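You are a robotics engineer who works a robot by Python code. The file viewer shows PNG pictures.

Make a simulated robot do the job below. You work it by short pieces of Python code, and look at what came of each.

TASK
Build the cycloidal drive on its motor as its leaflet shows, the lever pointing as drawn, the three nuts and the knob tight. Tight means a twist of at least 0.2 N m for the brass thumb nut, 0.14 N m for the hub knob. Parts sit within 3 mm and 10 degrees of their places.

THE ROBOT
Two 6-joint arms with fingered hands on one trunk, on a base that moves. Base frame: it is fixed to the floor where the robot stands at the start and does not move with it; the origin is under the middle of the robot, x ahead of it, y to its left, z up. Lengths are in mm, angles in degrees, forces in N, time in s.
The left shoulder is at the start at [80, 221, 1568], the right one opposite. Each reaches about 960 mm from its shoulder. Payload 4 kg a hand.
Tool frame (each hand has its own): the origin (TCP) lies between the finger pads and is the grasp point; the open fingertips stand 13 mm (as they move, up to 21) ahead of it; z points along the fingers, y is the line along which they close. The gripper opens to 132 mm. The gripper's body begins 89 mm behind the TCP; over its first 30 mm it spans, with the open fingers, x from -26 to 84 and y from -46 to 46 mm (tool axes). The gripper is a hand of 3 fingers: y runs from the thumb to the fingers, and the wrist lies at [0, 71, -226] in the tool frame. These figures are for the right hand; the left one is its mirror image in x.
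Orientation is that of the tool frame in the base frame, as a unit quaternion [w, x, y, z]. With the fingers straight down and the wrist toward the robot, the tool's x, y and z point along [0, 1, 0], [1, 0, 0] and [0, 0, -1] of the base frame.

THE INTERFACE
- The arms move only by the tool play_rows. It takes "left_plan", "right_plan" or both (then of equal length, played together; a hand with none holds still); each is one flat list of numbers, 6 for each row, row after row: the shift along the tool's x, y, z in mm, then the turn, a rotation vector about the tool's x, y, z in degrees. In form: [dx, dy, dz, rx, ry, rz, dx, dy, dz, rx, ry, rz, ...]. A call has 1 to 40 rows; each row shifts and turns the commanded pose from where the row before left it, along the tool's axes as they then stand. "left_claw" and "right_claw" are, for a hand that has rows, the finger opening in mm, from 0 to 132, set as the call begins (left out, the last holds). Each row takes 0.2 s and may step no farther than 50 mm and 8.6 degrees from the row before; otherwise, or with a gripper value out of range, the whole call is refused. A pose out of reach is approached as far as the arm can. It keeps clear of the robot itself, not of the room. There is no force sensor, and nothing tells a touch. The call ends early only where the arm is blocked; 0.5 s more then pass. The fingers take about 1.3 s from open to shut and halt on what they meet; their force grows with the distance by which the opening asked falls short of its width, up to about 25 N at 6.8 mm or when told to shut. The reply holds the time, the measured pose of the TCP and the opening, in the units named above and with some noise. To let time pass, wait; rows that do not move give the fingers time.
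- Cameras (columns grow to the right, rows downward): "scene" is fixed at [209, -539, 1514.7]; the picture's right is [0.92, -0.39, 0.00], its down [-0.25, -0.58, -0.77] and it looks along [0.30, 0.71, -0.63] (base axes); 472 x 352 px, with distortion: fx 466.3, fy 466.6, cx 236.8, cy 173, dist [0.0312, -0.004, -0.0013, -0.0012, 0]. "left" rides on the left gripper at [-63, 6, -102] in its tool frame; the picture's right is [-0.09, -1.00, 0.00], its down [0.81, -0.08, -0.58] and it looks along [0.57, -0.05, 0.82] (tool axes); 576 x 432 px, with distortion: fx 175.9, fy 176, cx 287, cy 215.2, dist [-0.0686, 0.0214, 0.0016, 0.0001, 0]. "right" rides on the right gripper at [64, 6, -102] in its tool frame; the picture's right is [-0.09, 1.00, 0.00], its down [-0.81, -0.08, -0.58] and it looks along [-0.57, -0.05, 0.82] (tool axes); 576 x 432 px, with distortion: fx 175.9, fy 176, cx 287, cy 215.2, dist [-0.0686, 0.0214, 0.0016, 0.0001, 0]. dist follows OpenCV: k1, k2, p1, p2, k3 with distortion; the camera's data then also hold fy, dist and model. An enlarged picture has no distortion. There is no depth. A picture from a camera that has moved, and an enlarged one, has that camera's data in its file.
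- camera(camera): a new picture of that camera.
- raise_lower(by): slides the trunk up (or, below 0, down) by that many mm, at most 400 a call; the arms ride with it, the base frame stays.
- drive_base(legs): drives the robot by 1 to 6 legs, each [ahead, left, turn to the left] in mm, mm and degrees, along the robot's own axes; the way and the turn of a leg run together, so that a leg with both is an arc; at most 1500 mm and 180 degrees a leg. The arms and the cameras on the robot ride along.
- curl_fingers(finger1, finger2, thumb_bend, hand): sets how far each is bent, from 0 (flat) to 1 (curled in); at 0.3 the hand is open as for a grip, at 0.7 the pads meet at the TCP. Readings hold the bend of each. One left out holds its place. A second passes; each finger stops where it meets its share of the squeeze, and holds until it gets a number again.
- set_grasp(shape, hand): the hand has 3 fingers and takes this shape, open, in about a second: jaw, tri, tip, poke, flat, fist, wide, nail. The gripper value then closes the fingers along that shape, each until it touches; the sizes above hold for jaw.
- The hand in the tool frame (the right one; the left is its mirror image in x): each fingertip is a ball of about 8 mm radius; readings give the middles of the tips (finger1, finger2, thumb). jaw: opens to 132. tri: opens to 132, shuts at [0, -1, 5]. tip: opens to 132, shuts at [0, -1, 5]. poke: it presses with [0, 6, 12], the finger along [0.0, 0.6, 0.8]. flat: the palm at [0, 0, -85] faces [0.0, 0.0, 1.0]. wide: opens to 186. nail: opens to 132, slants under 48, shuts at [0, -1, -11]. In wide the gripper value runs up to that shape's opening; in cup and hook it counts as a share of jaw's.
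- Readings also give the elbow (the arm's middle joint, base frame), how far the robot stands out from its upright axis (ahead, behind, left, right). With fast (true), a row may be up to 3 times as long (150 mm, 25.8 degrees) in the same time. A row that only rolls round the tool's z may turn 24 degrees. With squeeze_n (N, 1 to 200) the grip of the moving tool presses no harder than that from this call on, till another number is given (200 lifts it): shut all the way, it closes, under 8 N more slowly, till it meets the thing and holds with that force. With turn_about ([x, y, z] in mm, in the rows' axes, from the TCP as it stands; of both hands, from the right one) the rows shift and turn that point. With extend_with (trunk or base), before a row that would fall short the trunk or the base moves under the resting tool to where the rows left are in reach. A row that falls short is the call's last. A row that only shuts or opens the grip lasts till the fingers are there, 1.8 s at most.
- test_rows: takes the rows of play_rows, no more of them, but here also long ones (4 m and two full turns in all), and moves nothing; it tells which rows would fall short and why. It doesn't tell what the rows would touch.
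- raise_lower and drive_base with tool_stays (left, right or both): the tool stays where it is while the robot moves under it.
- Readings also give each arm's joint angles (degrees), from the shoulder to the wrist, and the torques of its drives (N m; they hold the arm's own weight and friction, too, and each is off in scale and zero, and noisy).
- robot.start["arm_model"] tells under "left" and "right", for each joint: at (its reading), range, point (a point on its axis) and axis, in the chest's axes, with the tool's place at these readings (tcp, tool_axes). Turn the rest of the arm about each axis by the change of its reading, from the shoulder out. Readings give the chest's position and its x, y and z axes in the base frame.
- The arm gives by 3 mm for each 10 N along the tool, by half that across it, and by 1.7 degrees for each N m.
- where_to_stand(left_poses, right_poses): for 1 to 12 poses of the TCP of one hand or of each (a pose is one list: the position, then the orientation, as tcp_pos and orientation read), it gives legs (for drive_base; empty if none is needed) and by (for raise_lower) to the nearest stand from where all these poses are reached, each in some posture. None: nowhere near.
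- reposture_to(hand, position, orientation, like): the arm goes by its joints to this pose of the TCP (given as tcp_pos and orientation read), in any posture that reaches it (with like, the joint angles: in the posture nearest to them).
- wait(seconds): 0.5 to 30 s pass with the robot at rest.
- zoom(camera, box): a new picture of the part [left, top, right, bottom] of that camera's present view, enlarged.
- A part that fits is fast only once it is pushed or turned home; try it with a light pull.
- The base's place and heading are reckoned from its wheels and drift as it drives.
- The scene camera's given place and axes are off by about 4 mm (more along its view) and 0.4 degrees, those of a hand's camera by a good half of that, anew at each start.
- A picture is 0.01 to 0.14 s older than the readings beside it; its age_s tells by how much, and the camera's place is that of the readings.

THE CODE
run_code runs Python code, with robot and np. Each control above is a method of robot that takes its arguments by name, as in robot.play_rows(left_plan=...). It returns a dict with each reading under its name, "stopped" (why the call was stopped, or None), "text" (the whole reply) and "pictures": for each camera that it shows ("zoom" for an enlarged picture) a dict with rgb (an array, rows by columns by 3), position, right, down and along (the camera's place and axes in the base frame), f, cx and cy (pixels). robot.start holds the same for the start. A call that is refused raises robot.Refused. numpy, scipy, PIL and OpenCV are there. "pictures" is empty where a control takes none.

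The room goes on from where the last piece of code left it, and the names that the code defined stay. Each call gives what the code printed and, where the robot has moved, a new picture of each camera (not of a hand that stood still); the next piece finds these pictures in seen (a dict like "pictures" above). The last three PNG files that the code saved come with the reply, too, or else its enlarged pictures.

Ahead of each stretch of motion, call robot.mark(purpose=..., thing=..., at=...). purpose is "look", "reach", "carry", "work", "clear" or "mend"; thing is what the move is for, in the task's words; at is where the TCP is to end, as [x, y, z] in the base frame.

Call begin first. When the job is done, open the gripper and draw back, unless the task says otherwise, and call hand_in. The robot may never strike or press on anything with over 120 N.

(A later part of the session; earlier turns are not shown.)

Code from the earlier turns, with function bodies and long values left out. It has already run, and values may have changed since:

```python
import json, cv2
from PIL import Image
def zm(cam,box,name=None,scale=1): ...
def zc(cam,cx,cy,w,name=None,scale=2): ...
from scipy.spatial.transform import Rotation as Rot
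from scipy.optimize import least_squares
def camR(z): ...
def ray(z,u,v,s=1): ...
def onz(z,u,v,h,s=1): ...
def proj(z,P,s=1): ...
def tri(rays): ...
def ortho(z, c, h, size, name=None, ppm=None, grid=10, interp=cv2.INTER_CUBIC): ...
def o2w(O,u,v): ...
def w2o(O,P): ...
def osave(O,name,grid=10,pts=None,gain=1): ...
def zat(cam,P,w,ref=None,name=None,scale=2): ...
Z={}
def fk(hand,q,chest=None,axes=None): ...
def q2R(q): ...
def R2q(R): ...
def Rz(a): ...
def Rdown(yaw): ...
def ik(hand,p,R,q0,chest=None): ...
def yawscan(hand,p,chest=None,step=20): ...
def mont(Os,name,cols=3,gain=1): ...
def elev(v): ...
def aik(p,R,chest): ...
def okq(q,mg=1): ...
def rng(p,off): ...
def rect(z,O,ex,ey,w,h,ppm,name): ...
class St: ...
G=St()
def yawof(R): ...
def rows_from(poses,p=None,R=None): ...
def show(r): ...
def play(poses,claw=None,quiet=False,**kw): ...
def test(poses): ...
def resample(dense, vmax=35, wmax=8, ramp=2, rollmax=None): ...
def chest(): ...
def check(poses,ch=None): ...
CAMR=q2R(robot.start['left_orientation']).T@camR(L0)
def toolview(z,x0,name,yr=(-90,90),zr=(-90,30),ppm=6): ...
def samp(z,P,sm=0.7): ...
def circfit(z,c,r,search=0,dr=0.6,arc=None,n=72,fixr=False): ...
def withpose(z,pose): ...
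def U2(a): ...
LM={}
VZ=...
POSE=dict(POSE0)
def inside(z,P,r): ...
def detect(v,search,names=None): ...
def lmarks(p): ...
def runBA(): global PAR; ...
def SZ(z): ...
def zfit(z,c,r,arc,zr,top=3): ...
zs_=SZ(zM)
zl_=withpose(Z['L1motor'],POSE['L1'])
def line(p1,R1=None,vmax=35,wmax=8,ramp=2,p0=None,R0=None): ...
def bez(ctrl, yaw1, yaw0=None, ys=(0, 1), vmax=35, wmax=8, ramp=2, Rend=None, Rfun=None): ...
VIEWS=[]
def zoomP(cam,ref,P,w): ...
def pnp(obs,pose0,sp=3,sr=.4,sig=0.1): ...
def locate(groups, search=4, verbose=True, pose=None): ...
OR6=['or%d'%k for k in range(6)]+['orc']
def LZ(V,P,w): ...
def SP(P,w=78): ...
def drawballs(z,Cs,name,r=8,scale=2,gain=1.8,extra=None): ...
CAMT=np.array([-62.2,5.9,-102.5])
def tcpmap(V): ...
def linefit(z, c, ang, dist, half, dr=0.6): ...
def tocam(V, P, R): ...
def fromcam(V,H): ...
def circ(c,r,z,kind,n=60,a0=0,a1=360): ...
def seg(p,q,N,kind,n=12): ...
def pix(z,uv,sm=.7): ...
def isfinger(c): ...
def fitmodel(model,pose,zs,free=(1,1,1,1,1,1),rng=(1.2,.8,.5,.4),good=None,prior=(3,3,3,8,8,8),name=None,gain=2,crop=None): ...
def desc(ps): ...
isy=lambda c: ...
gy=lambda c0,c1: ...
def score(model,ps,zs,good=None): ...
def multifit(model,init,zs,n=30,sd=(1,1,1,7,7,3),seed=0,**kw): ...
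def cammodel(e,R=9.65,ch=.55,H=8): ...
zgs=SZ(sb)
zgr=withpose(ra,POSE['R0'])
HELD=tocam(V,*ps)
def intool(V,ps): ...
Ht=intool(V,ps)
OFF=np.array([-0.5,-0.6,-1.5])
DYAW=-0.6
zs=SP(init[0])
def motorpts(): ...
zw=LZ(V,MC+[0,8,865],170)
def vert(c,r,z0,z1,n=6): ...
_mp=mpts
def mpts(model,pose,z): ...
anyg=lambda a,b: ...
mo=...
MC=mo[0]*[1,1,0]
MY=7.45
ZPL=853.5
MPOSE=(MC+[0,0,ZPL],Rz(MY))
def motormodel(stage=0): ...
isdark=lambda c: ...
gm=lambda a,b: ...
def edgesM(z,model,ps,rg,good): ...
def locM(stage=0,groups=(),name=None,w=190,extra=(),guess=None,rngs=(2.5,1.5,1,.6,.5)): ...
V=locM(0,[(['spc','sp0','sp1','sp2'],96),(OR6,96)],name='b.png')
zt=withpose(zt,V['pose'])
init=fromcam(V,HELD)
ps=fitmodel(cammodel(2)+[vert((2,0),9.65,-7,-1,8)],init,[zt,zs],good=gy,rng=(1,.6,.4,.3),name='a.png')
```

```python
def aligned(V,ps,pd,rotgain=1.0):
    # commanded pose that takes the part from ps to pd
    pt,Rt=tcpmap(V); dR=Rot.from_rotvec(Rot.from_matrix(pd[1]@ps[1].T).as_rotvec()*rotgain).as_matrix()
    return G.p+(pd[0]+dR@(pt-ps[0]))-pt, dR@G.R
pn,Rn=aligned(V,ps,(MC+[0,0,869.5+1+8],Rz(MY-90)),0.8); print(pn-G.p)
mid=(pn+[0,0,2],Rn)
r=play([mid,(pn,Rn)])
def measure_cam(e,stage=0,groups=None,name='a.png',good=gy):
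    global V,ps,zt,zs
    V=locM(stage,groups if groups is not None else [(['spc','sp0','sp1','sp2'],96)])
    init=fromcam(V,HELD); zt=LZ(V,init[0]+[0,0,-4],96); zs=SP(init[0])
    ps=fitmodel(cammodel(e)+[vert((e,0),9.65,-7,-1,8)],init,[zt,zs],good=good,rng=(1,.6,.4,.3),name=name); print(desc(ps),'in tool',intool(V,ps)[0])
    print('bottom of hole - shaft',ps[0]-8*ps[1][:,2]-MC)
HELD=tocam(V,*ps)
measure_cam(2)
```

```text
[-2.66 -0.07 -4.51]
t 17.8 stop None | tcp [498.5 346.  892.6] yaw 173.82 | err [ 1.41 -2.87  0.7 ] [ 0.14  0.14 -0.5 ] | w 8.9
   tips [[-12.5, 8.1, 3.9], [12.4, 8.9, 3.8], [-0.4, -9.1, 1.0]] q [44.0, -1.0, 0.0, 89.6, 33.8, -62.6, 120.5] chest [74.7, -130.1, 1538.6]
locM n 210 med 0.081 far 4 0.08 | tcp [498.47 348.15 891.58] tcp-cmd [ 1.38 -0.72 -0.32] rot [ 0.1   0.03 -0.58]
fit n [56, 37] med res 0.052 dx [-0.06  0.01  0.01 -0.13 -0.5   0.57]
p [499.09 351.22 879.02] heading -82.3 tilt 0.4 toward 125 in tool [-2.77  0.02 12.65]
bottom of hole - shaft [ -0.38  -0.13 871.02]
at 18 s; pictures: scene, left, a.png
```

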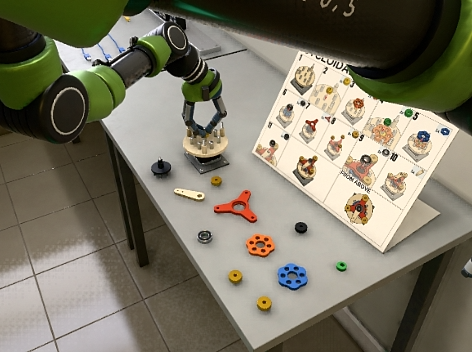

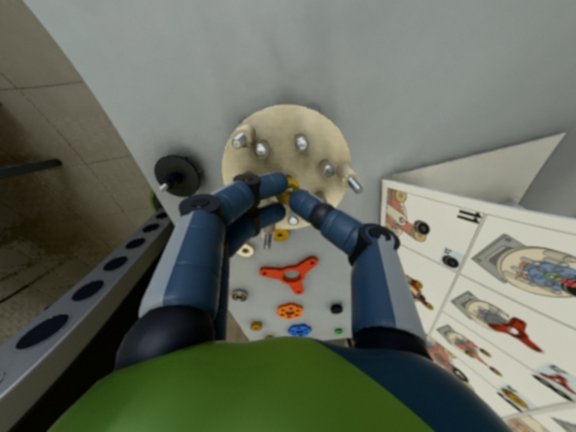

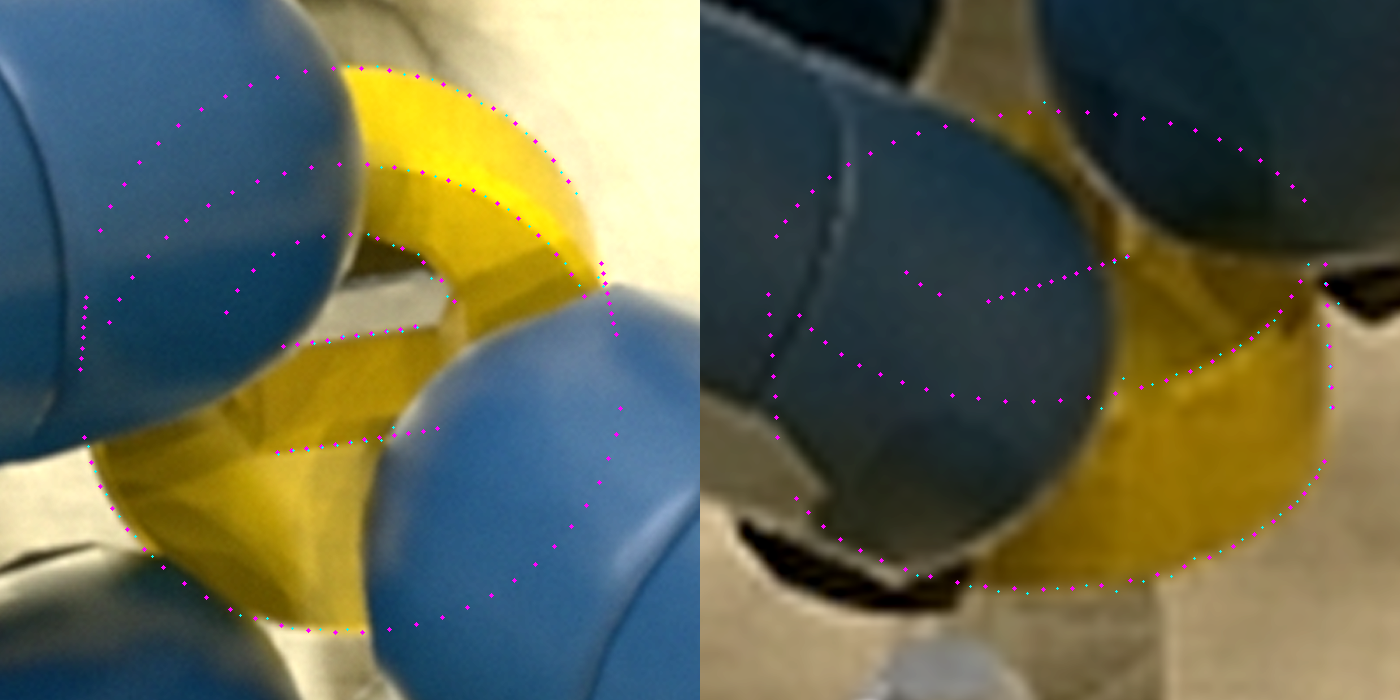

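```python
p0=G.p+[0.35,0.1,0]
r=play([(p0+[0,0,-d],G.R) for d in(1,2.5,4.5,7)]); print(r['left_joint torques'])
measure_cam(2)
```

```text
t 19.1 stop None | tcp [498.6 347.8 882.6] yaw 173.82 | err [ 1.16 -1.17 -2.3 ] [ 0.14  0.14 -0.5 ] | w 8.8
   tips [[-12.5, 8.1, 3.9], [12.4, 8.9, 3.8], [-0.4, -9.1, 1.0]] q [44.0, -0.7, 0.0, 88.0, 34.2, -61.6, 119.7] chest [75.1, -130.0, 1538.6]
[1.16, 5.02, -0.56, 6.35, 0.29, 0.5, -0.38]
locM n 208 med 0.086 far 4 0.18 | tcp [499.01 348.49 883.62] tcp-cmd [ 1.57 -0.48 -1.29] rot [ 0.02  0.04 -0.55]
fit n [49, 32] med res 0.082 dx [-0.36  0.08  0.02  0.26  0.11  4.88]
p [499.33 351.61 871.06] heading -78.0 tilt 0.4 toward 5 in tool [-2.81  0.33 12.63]
bottom of hole - shaft [ -0.23   0.3  863.06]
at 19 s; pictures: scene, left, a.png
```

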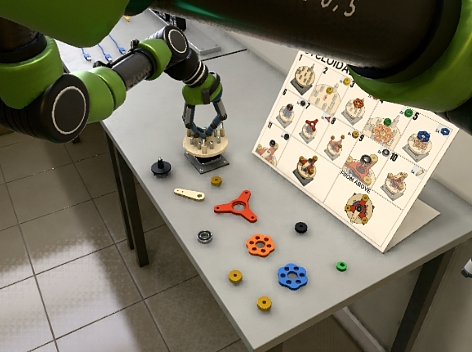

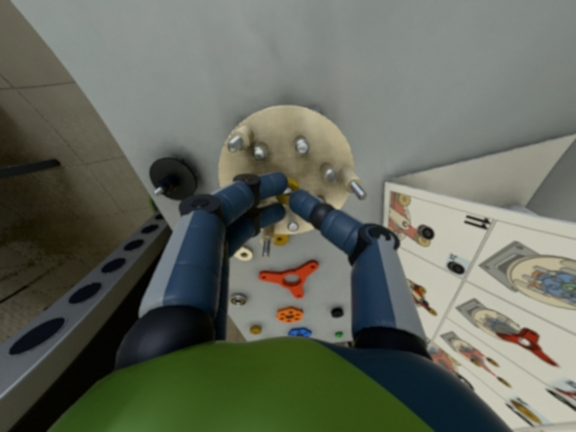

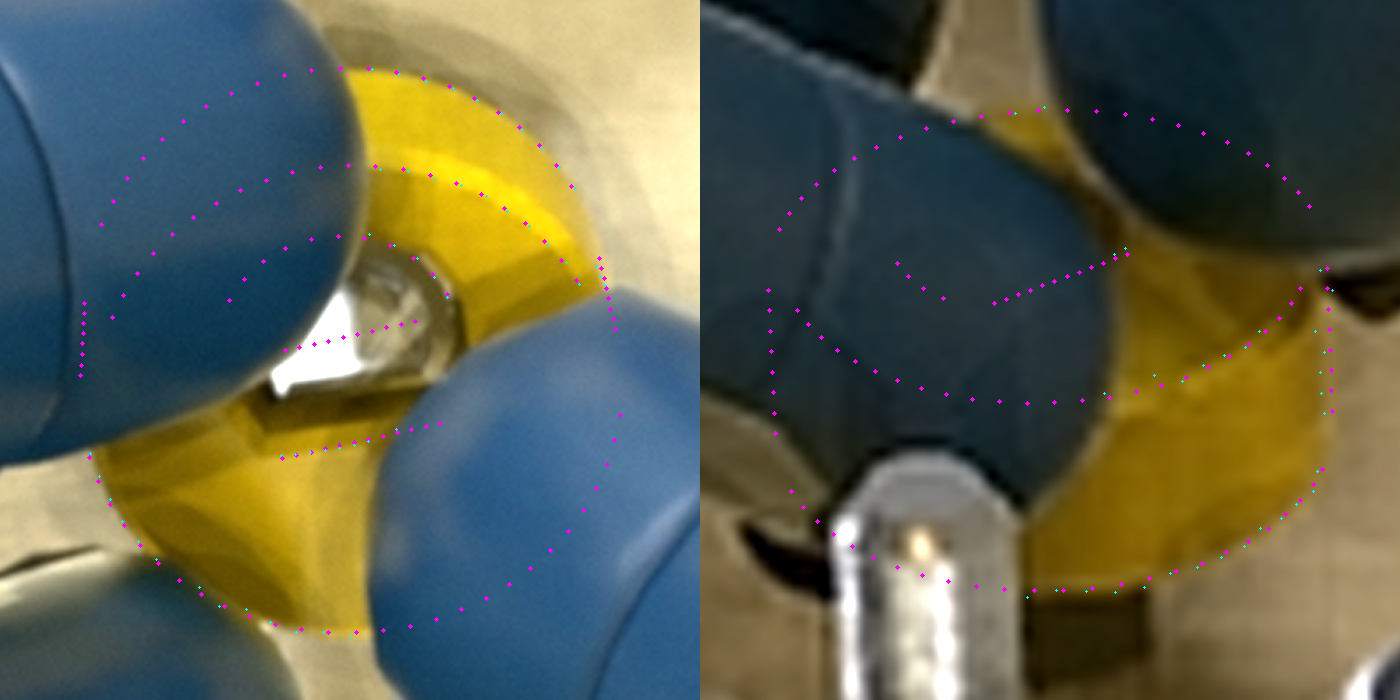

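```python
r=play([(G.p+[0,0,-2],G.R),(G.p+[0,0,-4],G.R)],quiet=True)
robot.mark(purpose='clear',thing='yellow cam',at=G.p.tolist())
r=play([(G.p,G.R)],claw=20)
V=locM(0,[(['spc','sp0','sp1','sp2'],96)])
zt=LZ(V,MC+[0,0,860],96); zs=SP(MC+[0,0,860])
drawballs(zs,[],'b.png',gain=1.2)
ps=fitmodel(cammodel(2)+[vert((2,0),9.65,-7,-1,8)],(MC+[0,0,861.6],Rz(MY-90)),[zt,zs],good=gy,rng=(1,.6,.4,.3),name='a.png'); print(desc(ps))
```

```text
t 20.7 stop None | tcp [498.5 347.  880.2] yaw 173.82 | err [ 1.06 -1.97 -0.7 ] [ 0.14  0.14 -0.5 ] | w 18.6
   tips [[-11.6, 17.9, 5.1], [12.2, 17.9, 6.0], [-0.1, -20.0, 4.1]] q [44.0, -0.7, 0.0, 87.2, 34.4, -60.9, 119.2] chest [75.0, -129.9, 1538.6]
locM n 210 med 0.086 far 4 0.10 | tcp [498.6  348.22 879.19] tcp-cmd [ 1.16 -0.75 -1.71] rot [ 0.05  0.05 -0.61]
fit n [90, 53] med res 0.043 dx [-0.1  -0.36 -0.02  0.02  0.59  0.85]
p [499.4  350.95 861.58] heading -81.7 tilt 0.6 toward -1
at 21 s; pictures: scene, left, b.png, a.png
```

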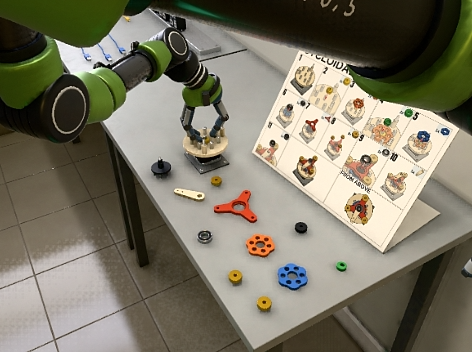

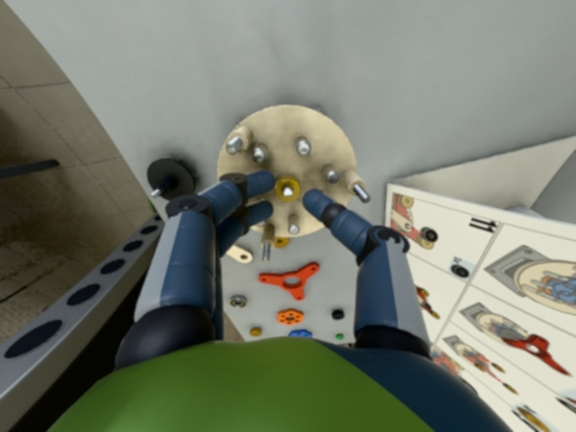

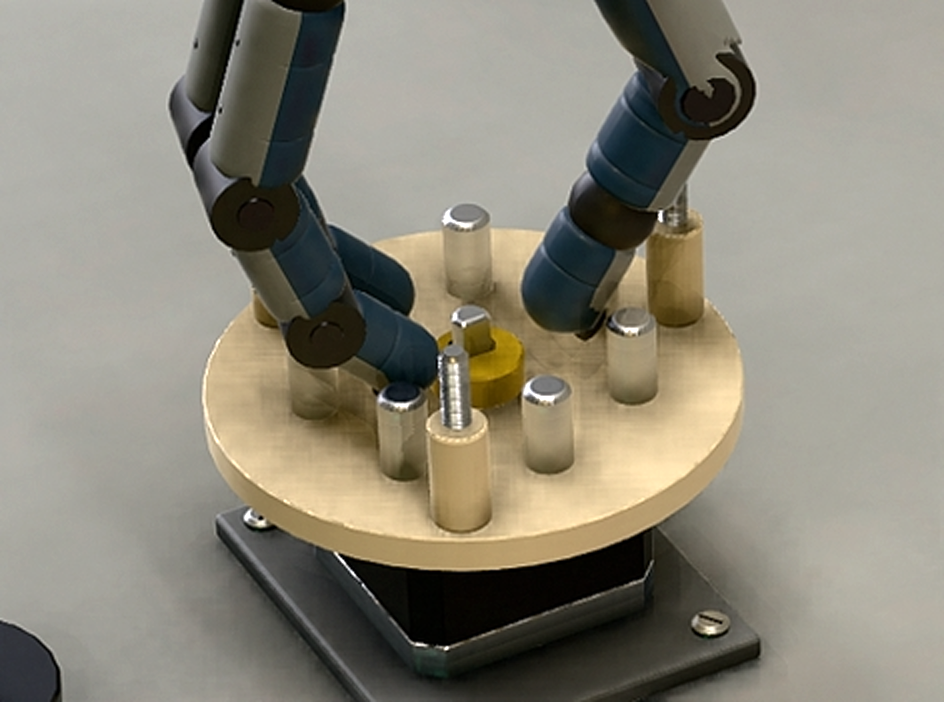

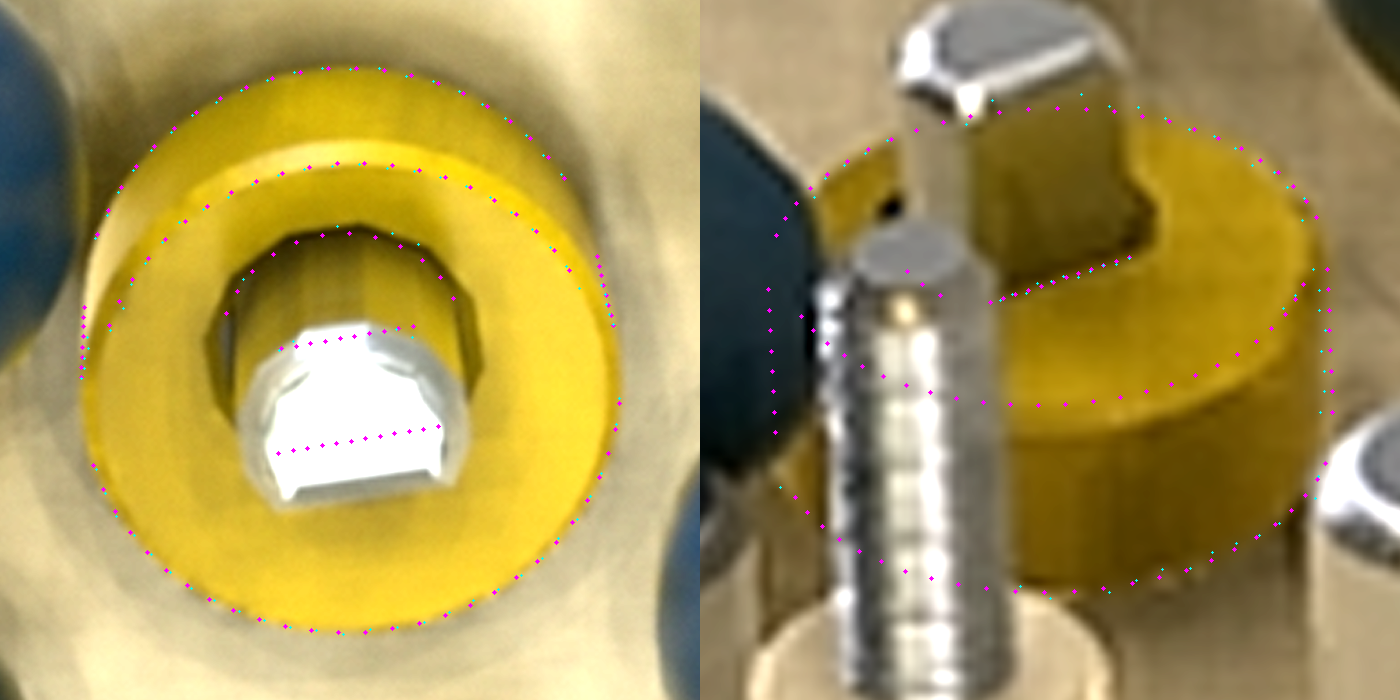

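```python
YC=ps[0]+ps[1]@[2,0,0]; print('yellow cam centre',YC-MC)
pt,Rt=tcpmap(V); tips=np.array(G.last['left_fingertips'])
def sideview(z,pt,Rt,x0,yr,zr,ppm=14,tips=None,gain=1.8):
    im=rect(z,pt+Rt@[x0,yr[1],zr[0]],Rt@[0,-1,0],Rt@[0,0,1],yr[1]-yr[0],zr[1]-zr[0],ppm,None); im=np.clip(im*float(gain),0,255).astype(np.uint8)
    for y in range(yr[0],yr[1]+1,5):
        cv2.line(im,((yr[1]-y)*ppm,0),((yr[1]-y)*ppm,im.shape[0]),(255,0,255),1); cv2.putText(im,str(y),((yr[1]-y)*ppm+2,12),0,.4,(0,0,0),1)
    for zz in range(zr[0],zr[1]+1,5):
        cv2.line(im,(0,(zz-zr[0])*ppm),(im.shape[1],(zz-zr[0])*ppm),(255,0,255),1); cv2.putText(im,str(zz),(2,(zz-zr[0])*ppm-2),0,.4,(0,0,0),1)
    return im
Image.fromarray(np.hstack([sideview(zs,pt,Rt,5,(-50,0),(-25,25))[:,:],sideview(zs,pt,Rt,17,(0,50),(-25,25))])).save('a.png')
Image.fromarray(cv2.resize(np.clip(zs['rgb'][90:210,120:340]*1.8,0,255).astype(np.uint8),None,fx=6,fy=6,interpolation=cv2.INTER_CUBIC)).save('b.png')
```

```text
yellow cam centre [  0.19  -2.34 861.57]
at 21 s; pictures: a.png, b.png
```

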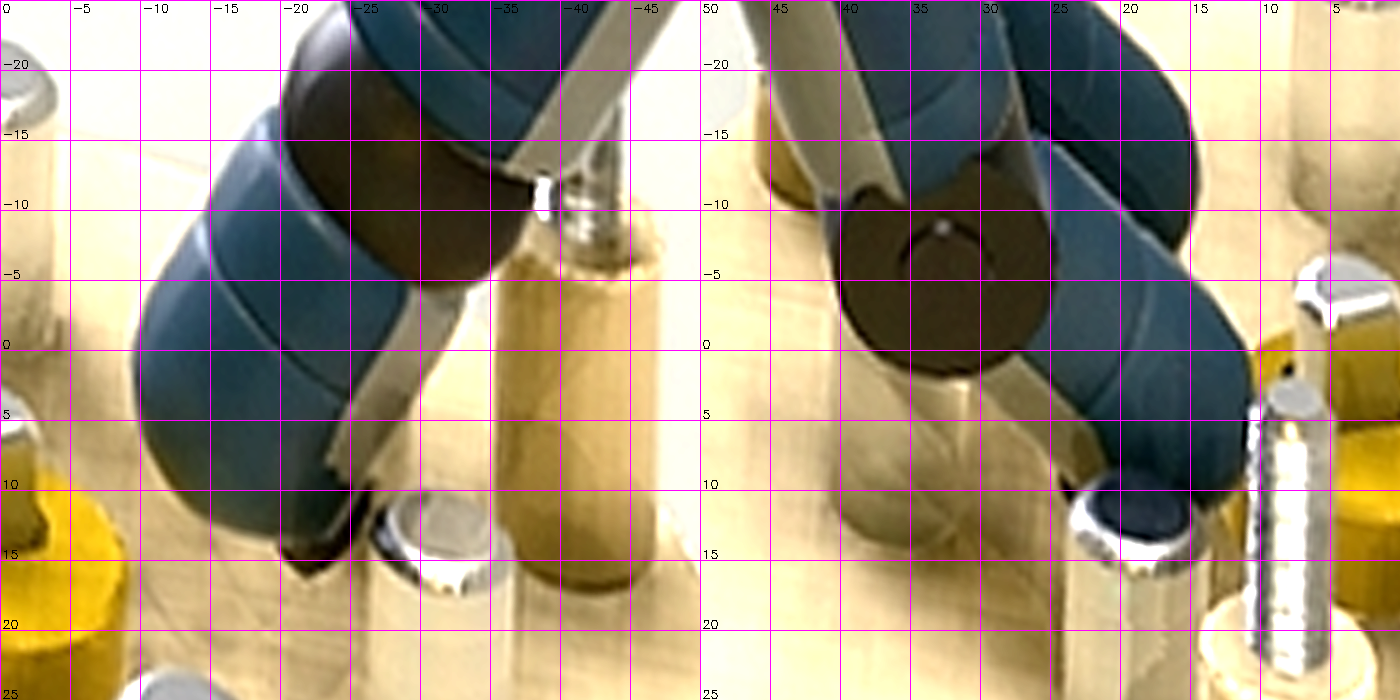

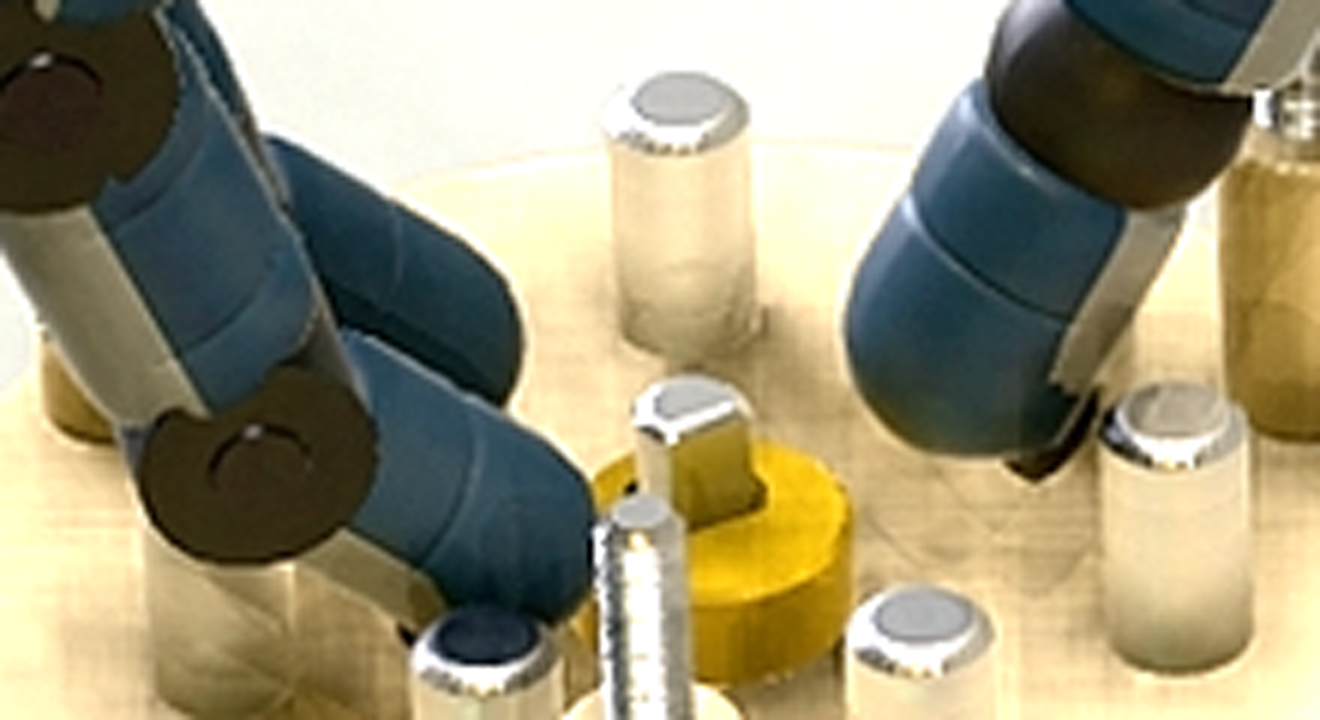

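```python
def cyc(rr,n=180):
    t=np.linspace(0,2*np.pi,n,endpoint=False);Rp,e,N=33,2,7
    x=Rp*np.cos(t)-e*np.cos(N*t);y=Rp*np.sin(t)-e*np.sin(N*t);dx=-Rp*np.sin(t)+e*N*np.sin(N*t);dy=Rp*np.cos(t)-e*N*np.cos(N*t)
    l=np.hypot(dx,dy);T=np.c_[dx/l,dy/l,0*l];Nn=np.c_[dy/l,-dx/l,0*l]
    return np.c_[x,y,0*x]-rr*Nn,T,Nn
def discmodel(hole0,ch=.55,rr=5.55):   # +x through a valley; top face at z 0
    P,T,N=cyc(rr,120);m=[dict(P=P+[0,0,-ch],T=T,N=N,kind='back'),dict(P=P+[0,0,-8+ch],T=T,N=N,kind='front')]
    for c,r,n in [((0,0),10.05,40)]+[(18*U2(hole0+60*k),4.85,16) for k in range(6)]: m.append(circ(c,r,-ch,'all',n))
    return m
ORM=discmodel(30);BLM=discmodel(0)
po=fitmodel(ORM,(LM['orc'][0]*[1,1,0]+[0,0,805.25],Rz(PAR['oa']+90)),[SZ(Z['orange']),withpose(Z['L2orange'],POSE['L2'])],good=anyg,rng=(.6,.4),name='a.png',gain=1.2);print(desc(po))
pg=np.r_[po[0][:2],835]-OFF
robot.mark(purpose='clear',thing='yellow cam',at=(G.p+[0,0,40]).tolist())
r=play([(G.p+[0,0,d],G.R) for d in(6,20,40)],quiet=True)
poses=bez([G.p+[0,-30,25],pg+[0,60,70],pg+[0,0,30],pg],118.9,ys=(0.1,0.9),ramp=2); print(check(poses))
robot.mark(purpose='reach',thing='orange disc',at=[501.2,33.8,818])
r=play(poses,claw=48)
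```

```text
fit n [227, 231] med res 0.064 dx [-0.   -0.02  0.06  0.19 -0.05  0.01]
p [501.23  33.81 805.31] heading 113.4 tilt 0.2 toward -103
12 rows; q min [  1. -12.   0.  87.  30. -68. 105.] max [ 43.  -2.   0. 103.  39. -64. 129.] jump 5.0
True
t 24.6 stop None | tcp [501.4  33.6 834.5] yaw 118.96 | err [-0.33 -0.81 -2.  ] [-0.28  0.16  0.06] | w 47.1
   tips [[-11.9, 32.0, 5.3], [12.1, 32.7, 5.6], [0.9, -33.0, 4.7]] q [1.1, -8.2, 0.0, 87.5, 39.4, -64.1, 105.0] chest [75.0, -130.2, 1538.0]
at 25 s; pictures: scene, left, a.png
```

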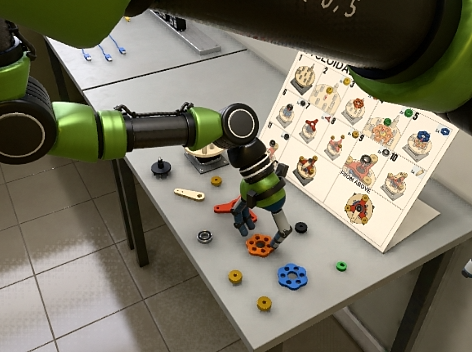

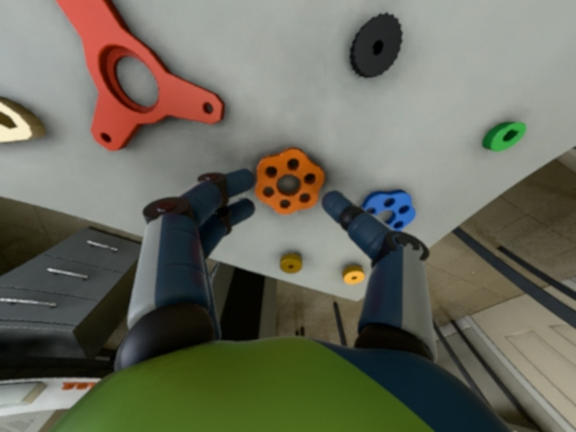

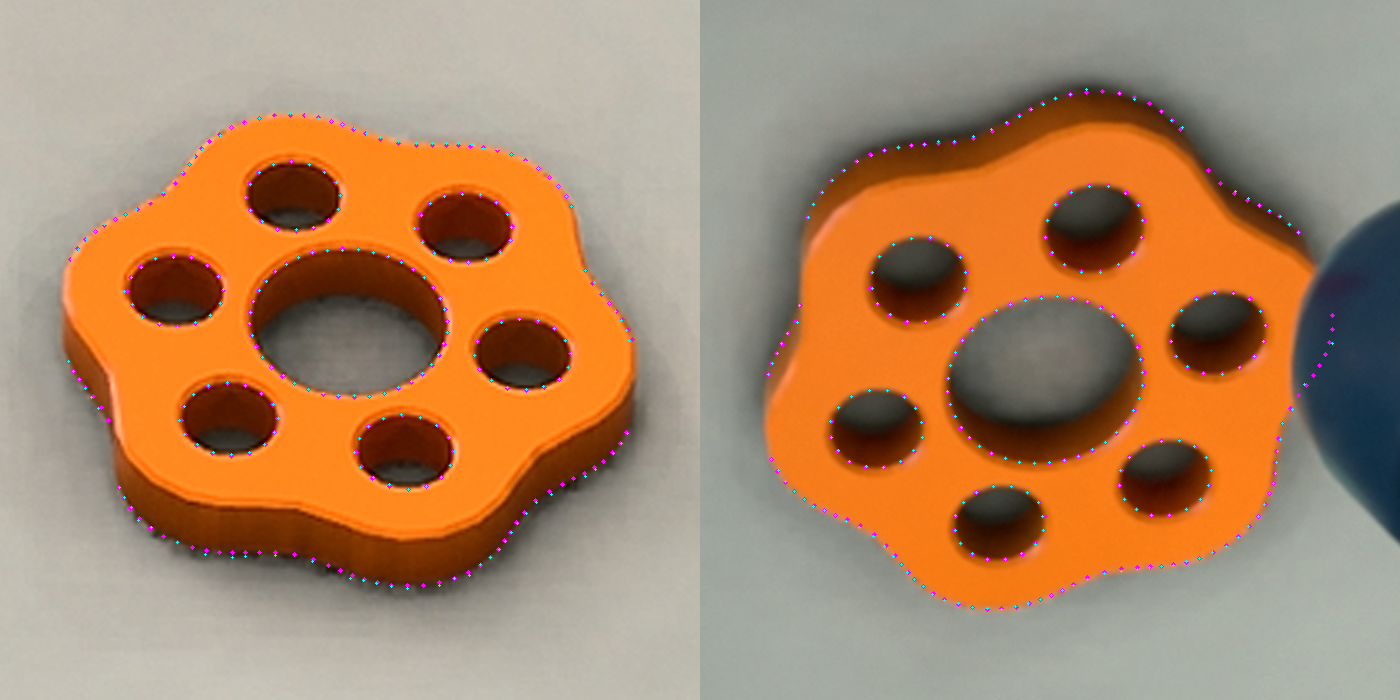

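```python
V=locate([(OR6,96),(['knob'],96),(['spc','sp1','sp2'],190),(['nut1','nut2'],110),(['grn'],96)])
pt,Rt=tcpmap(V); print(pt,yawof(Rt),'tcp-cmd',pt-G.p,'disc in tool',Rt.T@(po[0]-pt))
zg=V['zs'][-1]
pgr=fitmodel(cammodel(-2),(np.r_[(LM['grn'][0]+2*U2(15))[:2],805.2],Rz(15)),[zg,zgs,zgr],rng=(.4,.3),free=(1,1,1,0,0,0),good=anyg,name='b.png',gain=1.2); print(desc(pgr))
print(linefit(zg,pgr[0],15,3.45,2.5,.35),linefit(zgr,pgr[0],15,3.45,2.5,.3))
zt=LZ(V,po[0]+[0,0,10],170); drawballs(zt,pt+np.array(G.last['left_fingertips'])@Rt.T,'a.png',gain=1.2)
```

```text
corr [-1.06  1.1   0.82 -0.06 -0.06 -0.25] resid {'or0': 0.06, 'or1': 0.07, 'or2': 0.06, 'or3': 0.06, 'or4': 0.03, 'or5': 0.02, 'orc': 0.03, 'sp1': 0.06, 'sp2': 0.06, 'spc': 0.02, 'grn': 0.04, 'nut1': 0.25, 'nut2': 0.07, 'knob': 0.27}
cam in commanded tool frame [-62.38   7.24 -99.82] [0.16 0.37 0.12]
[500.72  35.22 834.24] 118.77718149351001 tcp-cmd [-1.01  0.81 -2.26] disc in tool [ 0.05 -1.4  28.94]
fit n [66, 76, 68] med res 0.073 dx [ 0.1  -0.12 -0.05  0.    0.    0.  ]
p [625.01 -75.65 805.15] heading 15.0 tilt 0.0 toward 0
(np.float64(15.762418296891834), np.float64(3.4695307124091137), 0.007763396893912283) (np.float64(15.949809340283734), np.float64(3.510161852324965), 0.02651114483170409)
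at 25 s; pictures: a.png
```

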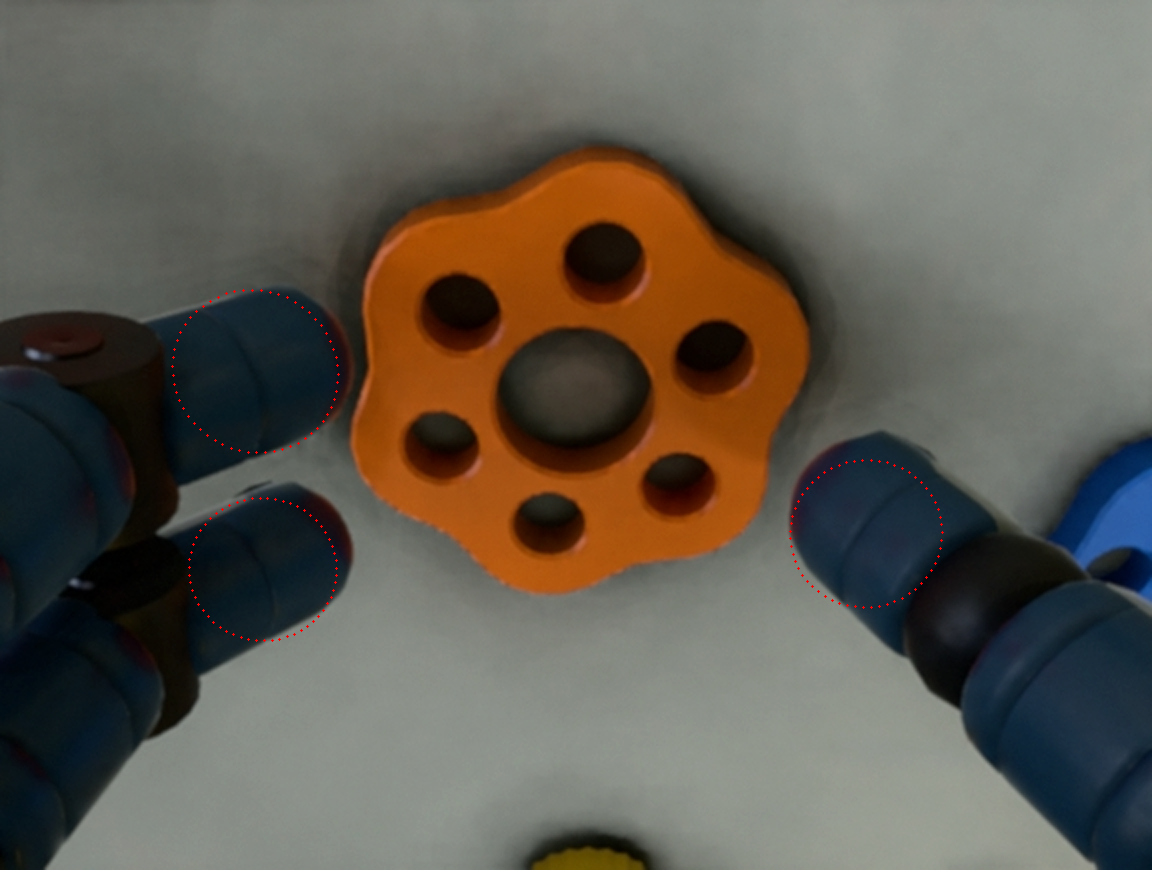

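```python
want=np.r_[(po[0]-Rt@[0,-0.5,0])[:2],817.4]; d=want-pt; print(d)
r=play(bez([G.p+[d[0],d[1],d[2]/2],G.p+d],118.9,vmax=7,ramp=1),quiet=True)
GO=[(['knob'],96),(['spc','sp1','sp2'],190),(['nut1','nut2'],110),(['grn'],96)]
V=locate(GO+[(OR6,96)],verbose=False); pt,Rt=tcpmap(V); print(pt,'tcp-cmd',pt-G.p,'disc in tool',Rt.T@(po[0]-pt))
if abs(pt[2]-817.4)<0.9:
    r=play([(G.p,G.R)],claw=0,squeeze_n=12)
    V=locate(GO,verbose=False); pt,Rt=tcpmap(V); print(pt,'tcp-cmd',pt-G.p)
zt=LZ(V,po[0],150); zs=SP(po[0]+[0,0,5])
iso=lambda c:(c[...,0]>c[...,2]*2.2)
go=lambda c0,c1:(iso(c0)|iso(c1))&~(isfinger(c0)|isfinger(c1))
ps=fitmodel(ORM,po,[zt,zs],good=go,rng=(2,1.2,.6,.4),name='a.png');print(desc(ps),intool(V,ps)[0])
drawballs(zs,[],'b.png',gain=1.3)
```

```text
[  0.27  -0.97 -16.84]
[501.68  33.42 818.44] tcp-cmd [-0.32 -0.02 -1.22] disc in tool [ 0.12  0.6  13.13]
fit n [227, 221] med res 0.069 dx [ 0.    0.05 -0.13 -0.03 -0.06 -0.06]
p [501.23  33.86 805.18] heading 113.3 tilt 0.2 toward -123 [ 0.1   0.65 13.26]
at 26 s; pictures: scene, left, a.png, b.png
```

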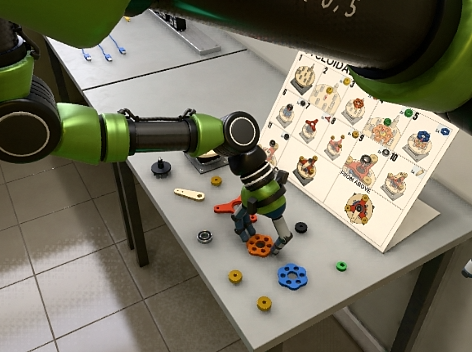

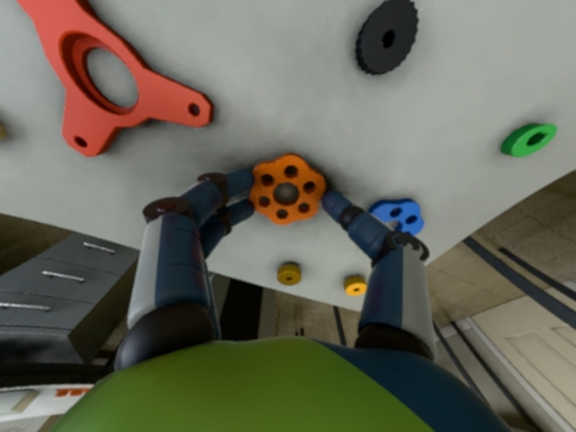

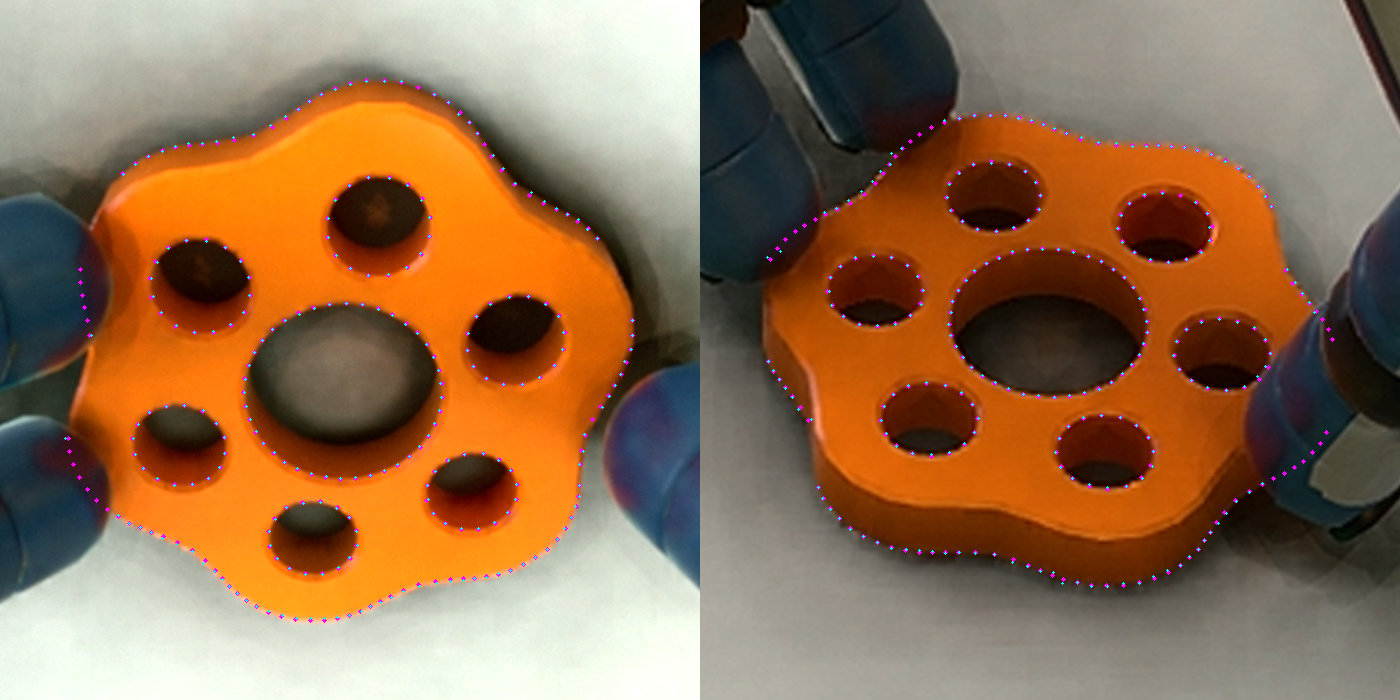

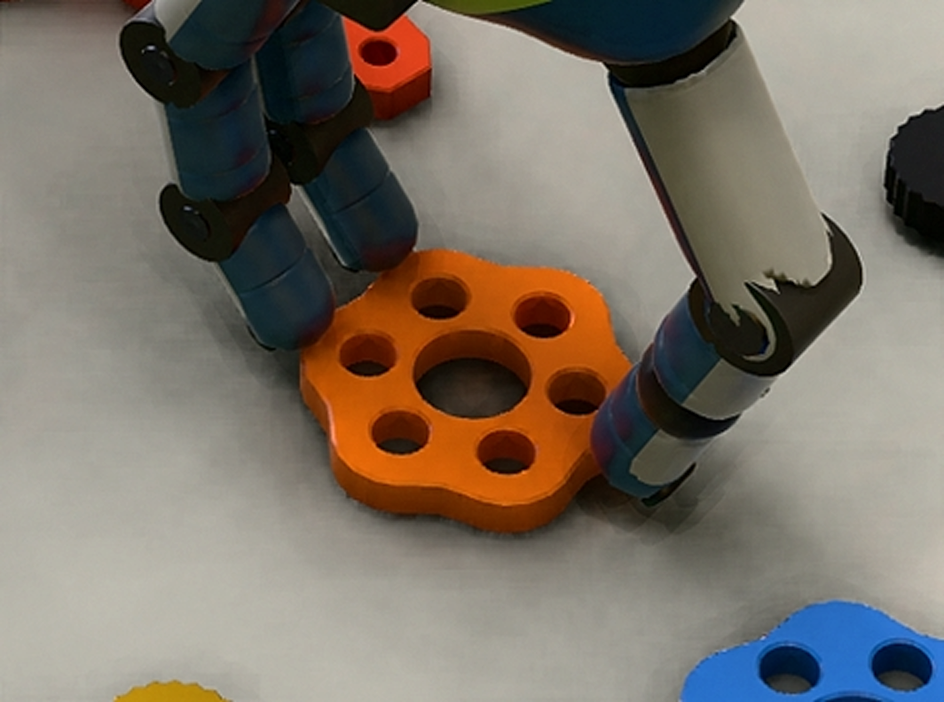

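```python
r=play([(G.p+[0,0,-1.6]+Rt@[0,0.6,0],G.R)],quiet=True)
r=play([(G.p,G.R)],claw=0,squeeze_n=12)
V=locate(GO,verbose=False); pt,Rt=tcpmap(V); print(pt,'tcp-cmd',pt-G.p)
zt=LZ(V,po[0],150); zs=SP(po[0]+[0,0,5])
ps=fitmodel(ORM,po,[zt,zs],good=go,rng=(2,1.2,.6,.4),name='a.png');print(desc(ps),intool(V,ps)[0])
drawballs(zs,[],'b.png',gain=1.3)
```

```text
t 27.5 stop None | tcp [500.   31.4 819.5] yaw 118.96 | err [-1.71 -2.57  1.45] [-0.28  0.16  0.06] | w 40.4
   tips [[-11.9, 29.4, 4.6], [12.0, 29.6, 5.9], [-0.7, -26.0, 3.3]] q [0.9, -7.2, 0.0, 83.7, 40.4, -61.8, 103.1] chest [73.9, -129.9, 1539.8]
[501.43  33.85 818.36] tcp-cmd [-0.28 -0.12  0.31]
fit n [211, 201] med res 0.066 dx [ 1.1  -0.43 -0.14 -0.03 -0.06  1.09]
p [502.33  33.38 805.17] heading 114.5 tilt 0.2 toward -122 [-0.65 -0.79 13.19]
at 28 s; pictures: scene, left, a.png, b.png
```

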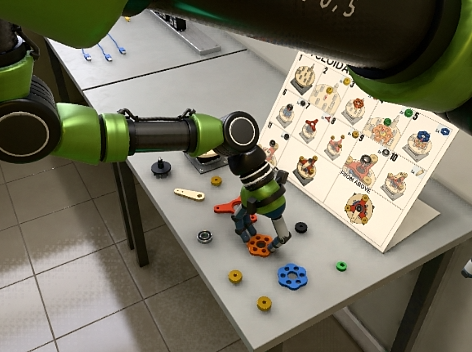

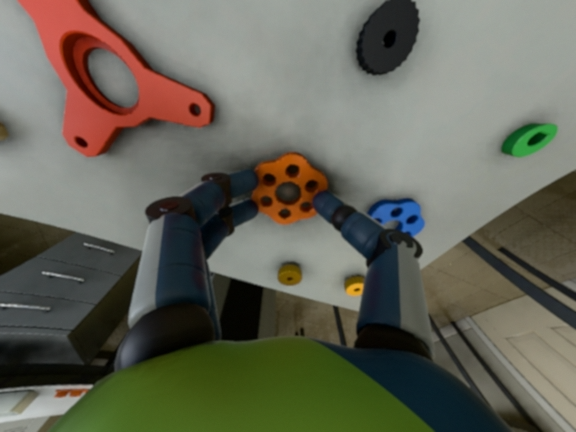

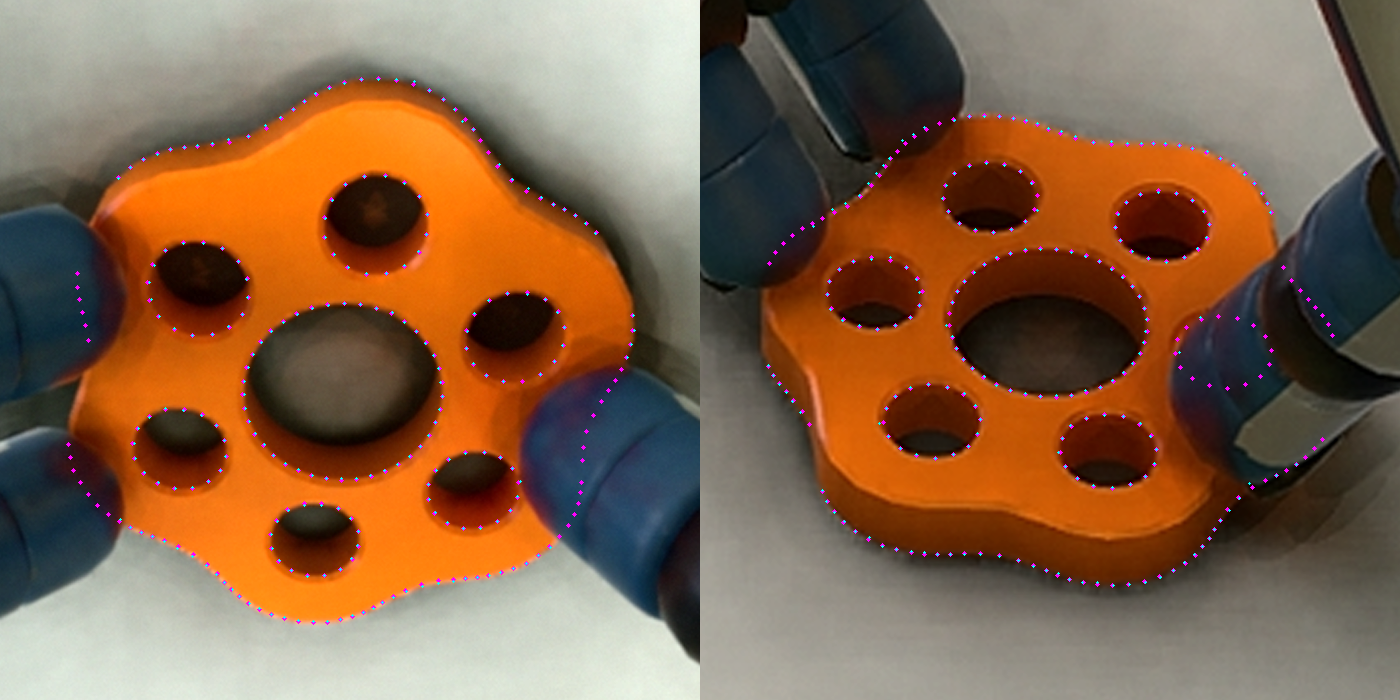

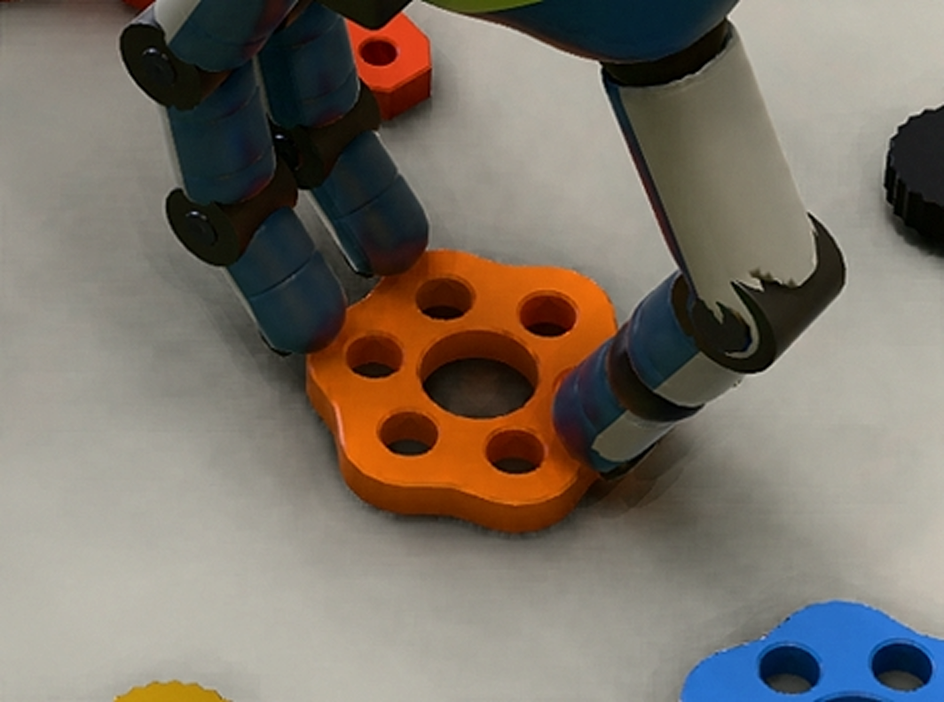

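```python
robot.mark(purpose='carry',thing='orange disc',at=[499.7,349,890])
r=play([(G.p+[0,0,d],G.R) for d in(0.8,1.6,2.4,3.5,6,11,16)])
H0=tocam(V,*ps)
V=locate(GO,verbose=False); pt,Rt=tcpmap(V); print(pt,'tcp-cmd',pt-G.p)
init=fromcam(V,H0); zt=LZ(V,init[0],150); zs=SP(init[0]+[0,0,5])
drawballs(zs,[],'b.png',gain=1.3)
ps=fitmodel(ORM,init,[zt,zs],good=go,rng=(2,1.2,.6,.4),name='a.png');print(desc(ps),intool(V,ps)[0])
```

```text
t 29.4 stop None | tcp [501.3  32.6 834.5] yaw 119.07 | err [-0.41 -1.37  0.45] [-0.28  0.16  0.17] | w 38.1
   tips [[-12.3, 26.9, 5.2], [11.3, 27.3, 4.8], [0.0, -25.2, 3.0]] q [1.1, -8.1, 0.0, 87.2, 39.5, -63.8, 104.8] chest [76.0, -131.5, 1538.6]
[500.77  35.14 832.69] tcp-cmd [-0.93  1.17 -1.36]
fit n [205, 194] med res 0.067 dx [ 1.08  0.19 -0.89 -0.57 -0.26  2.48]
p [502.76  34.86 818.61] heading 117.0 tilt 0.5 toward 132 [-1.69 -1.14 14.08]
at 29 s; pictures: scene, left, b.png, a.png
```

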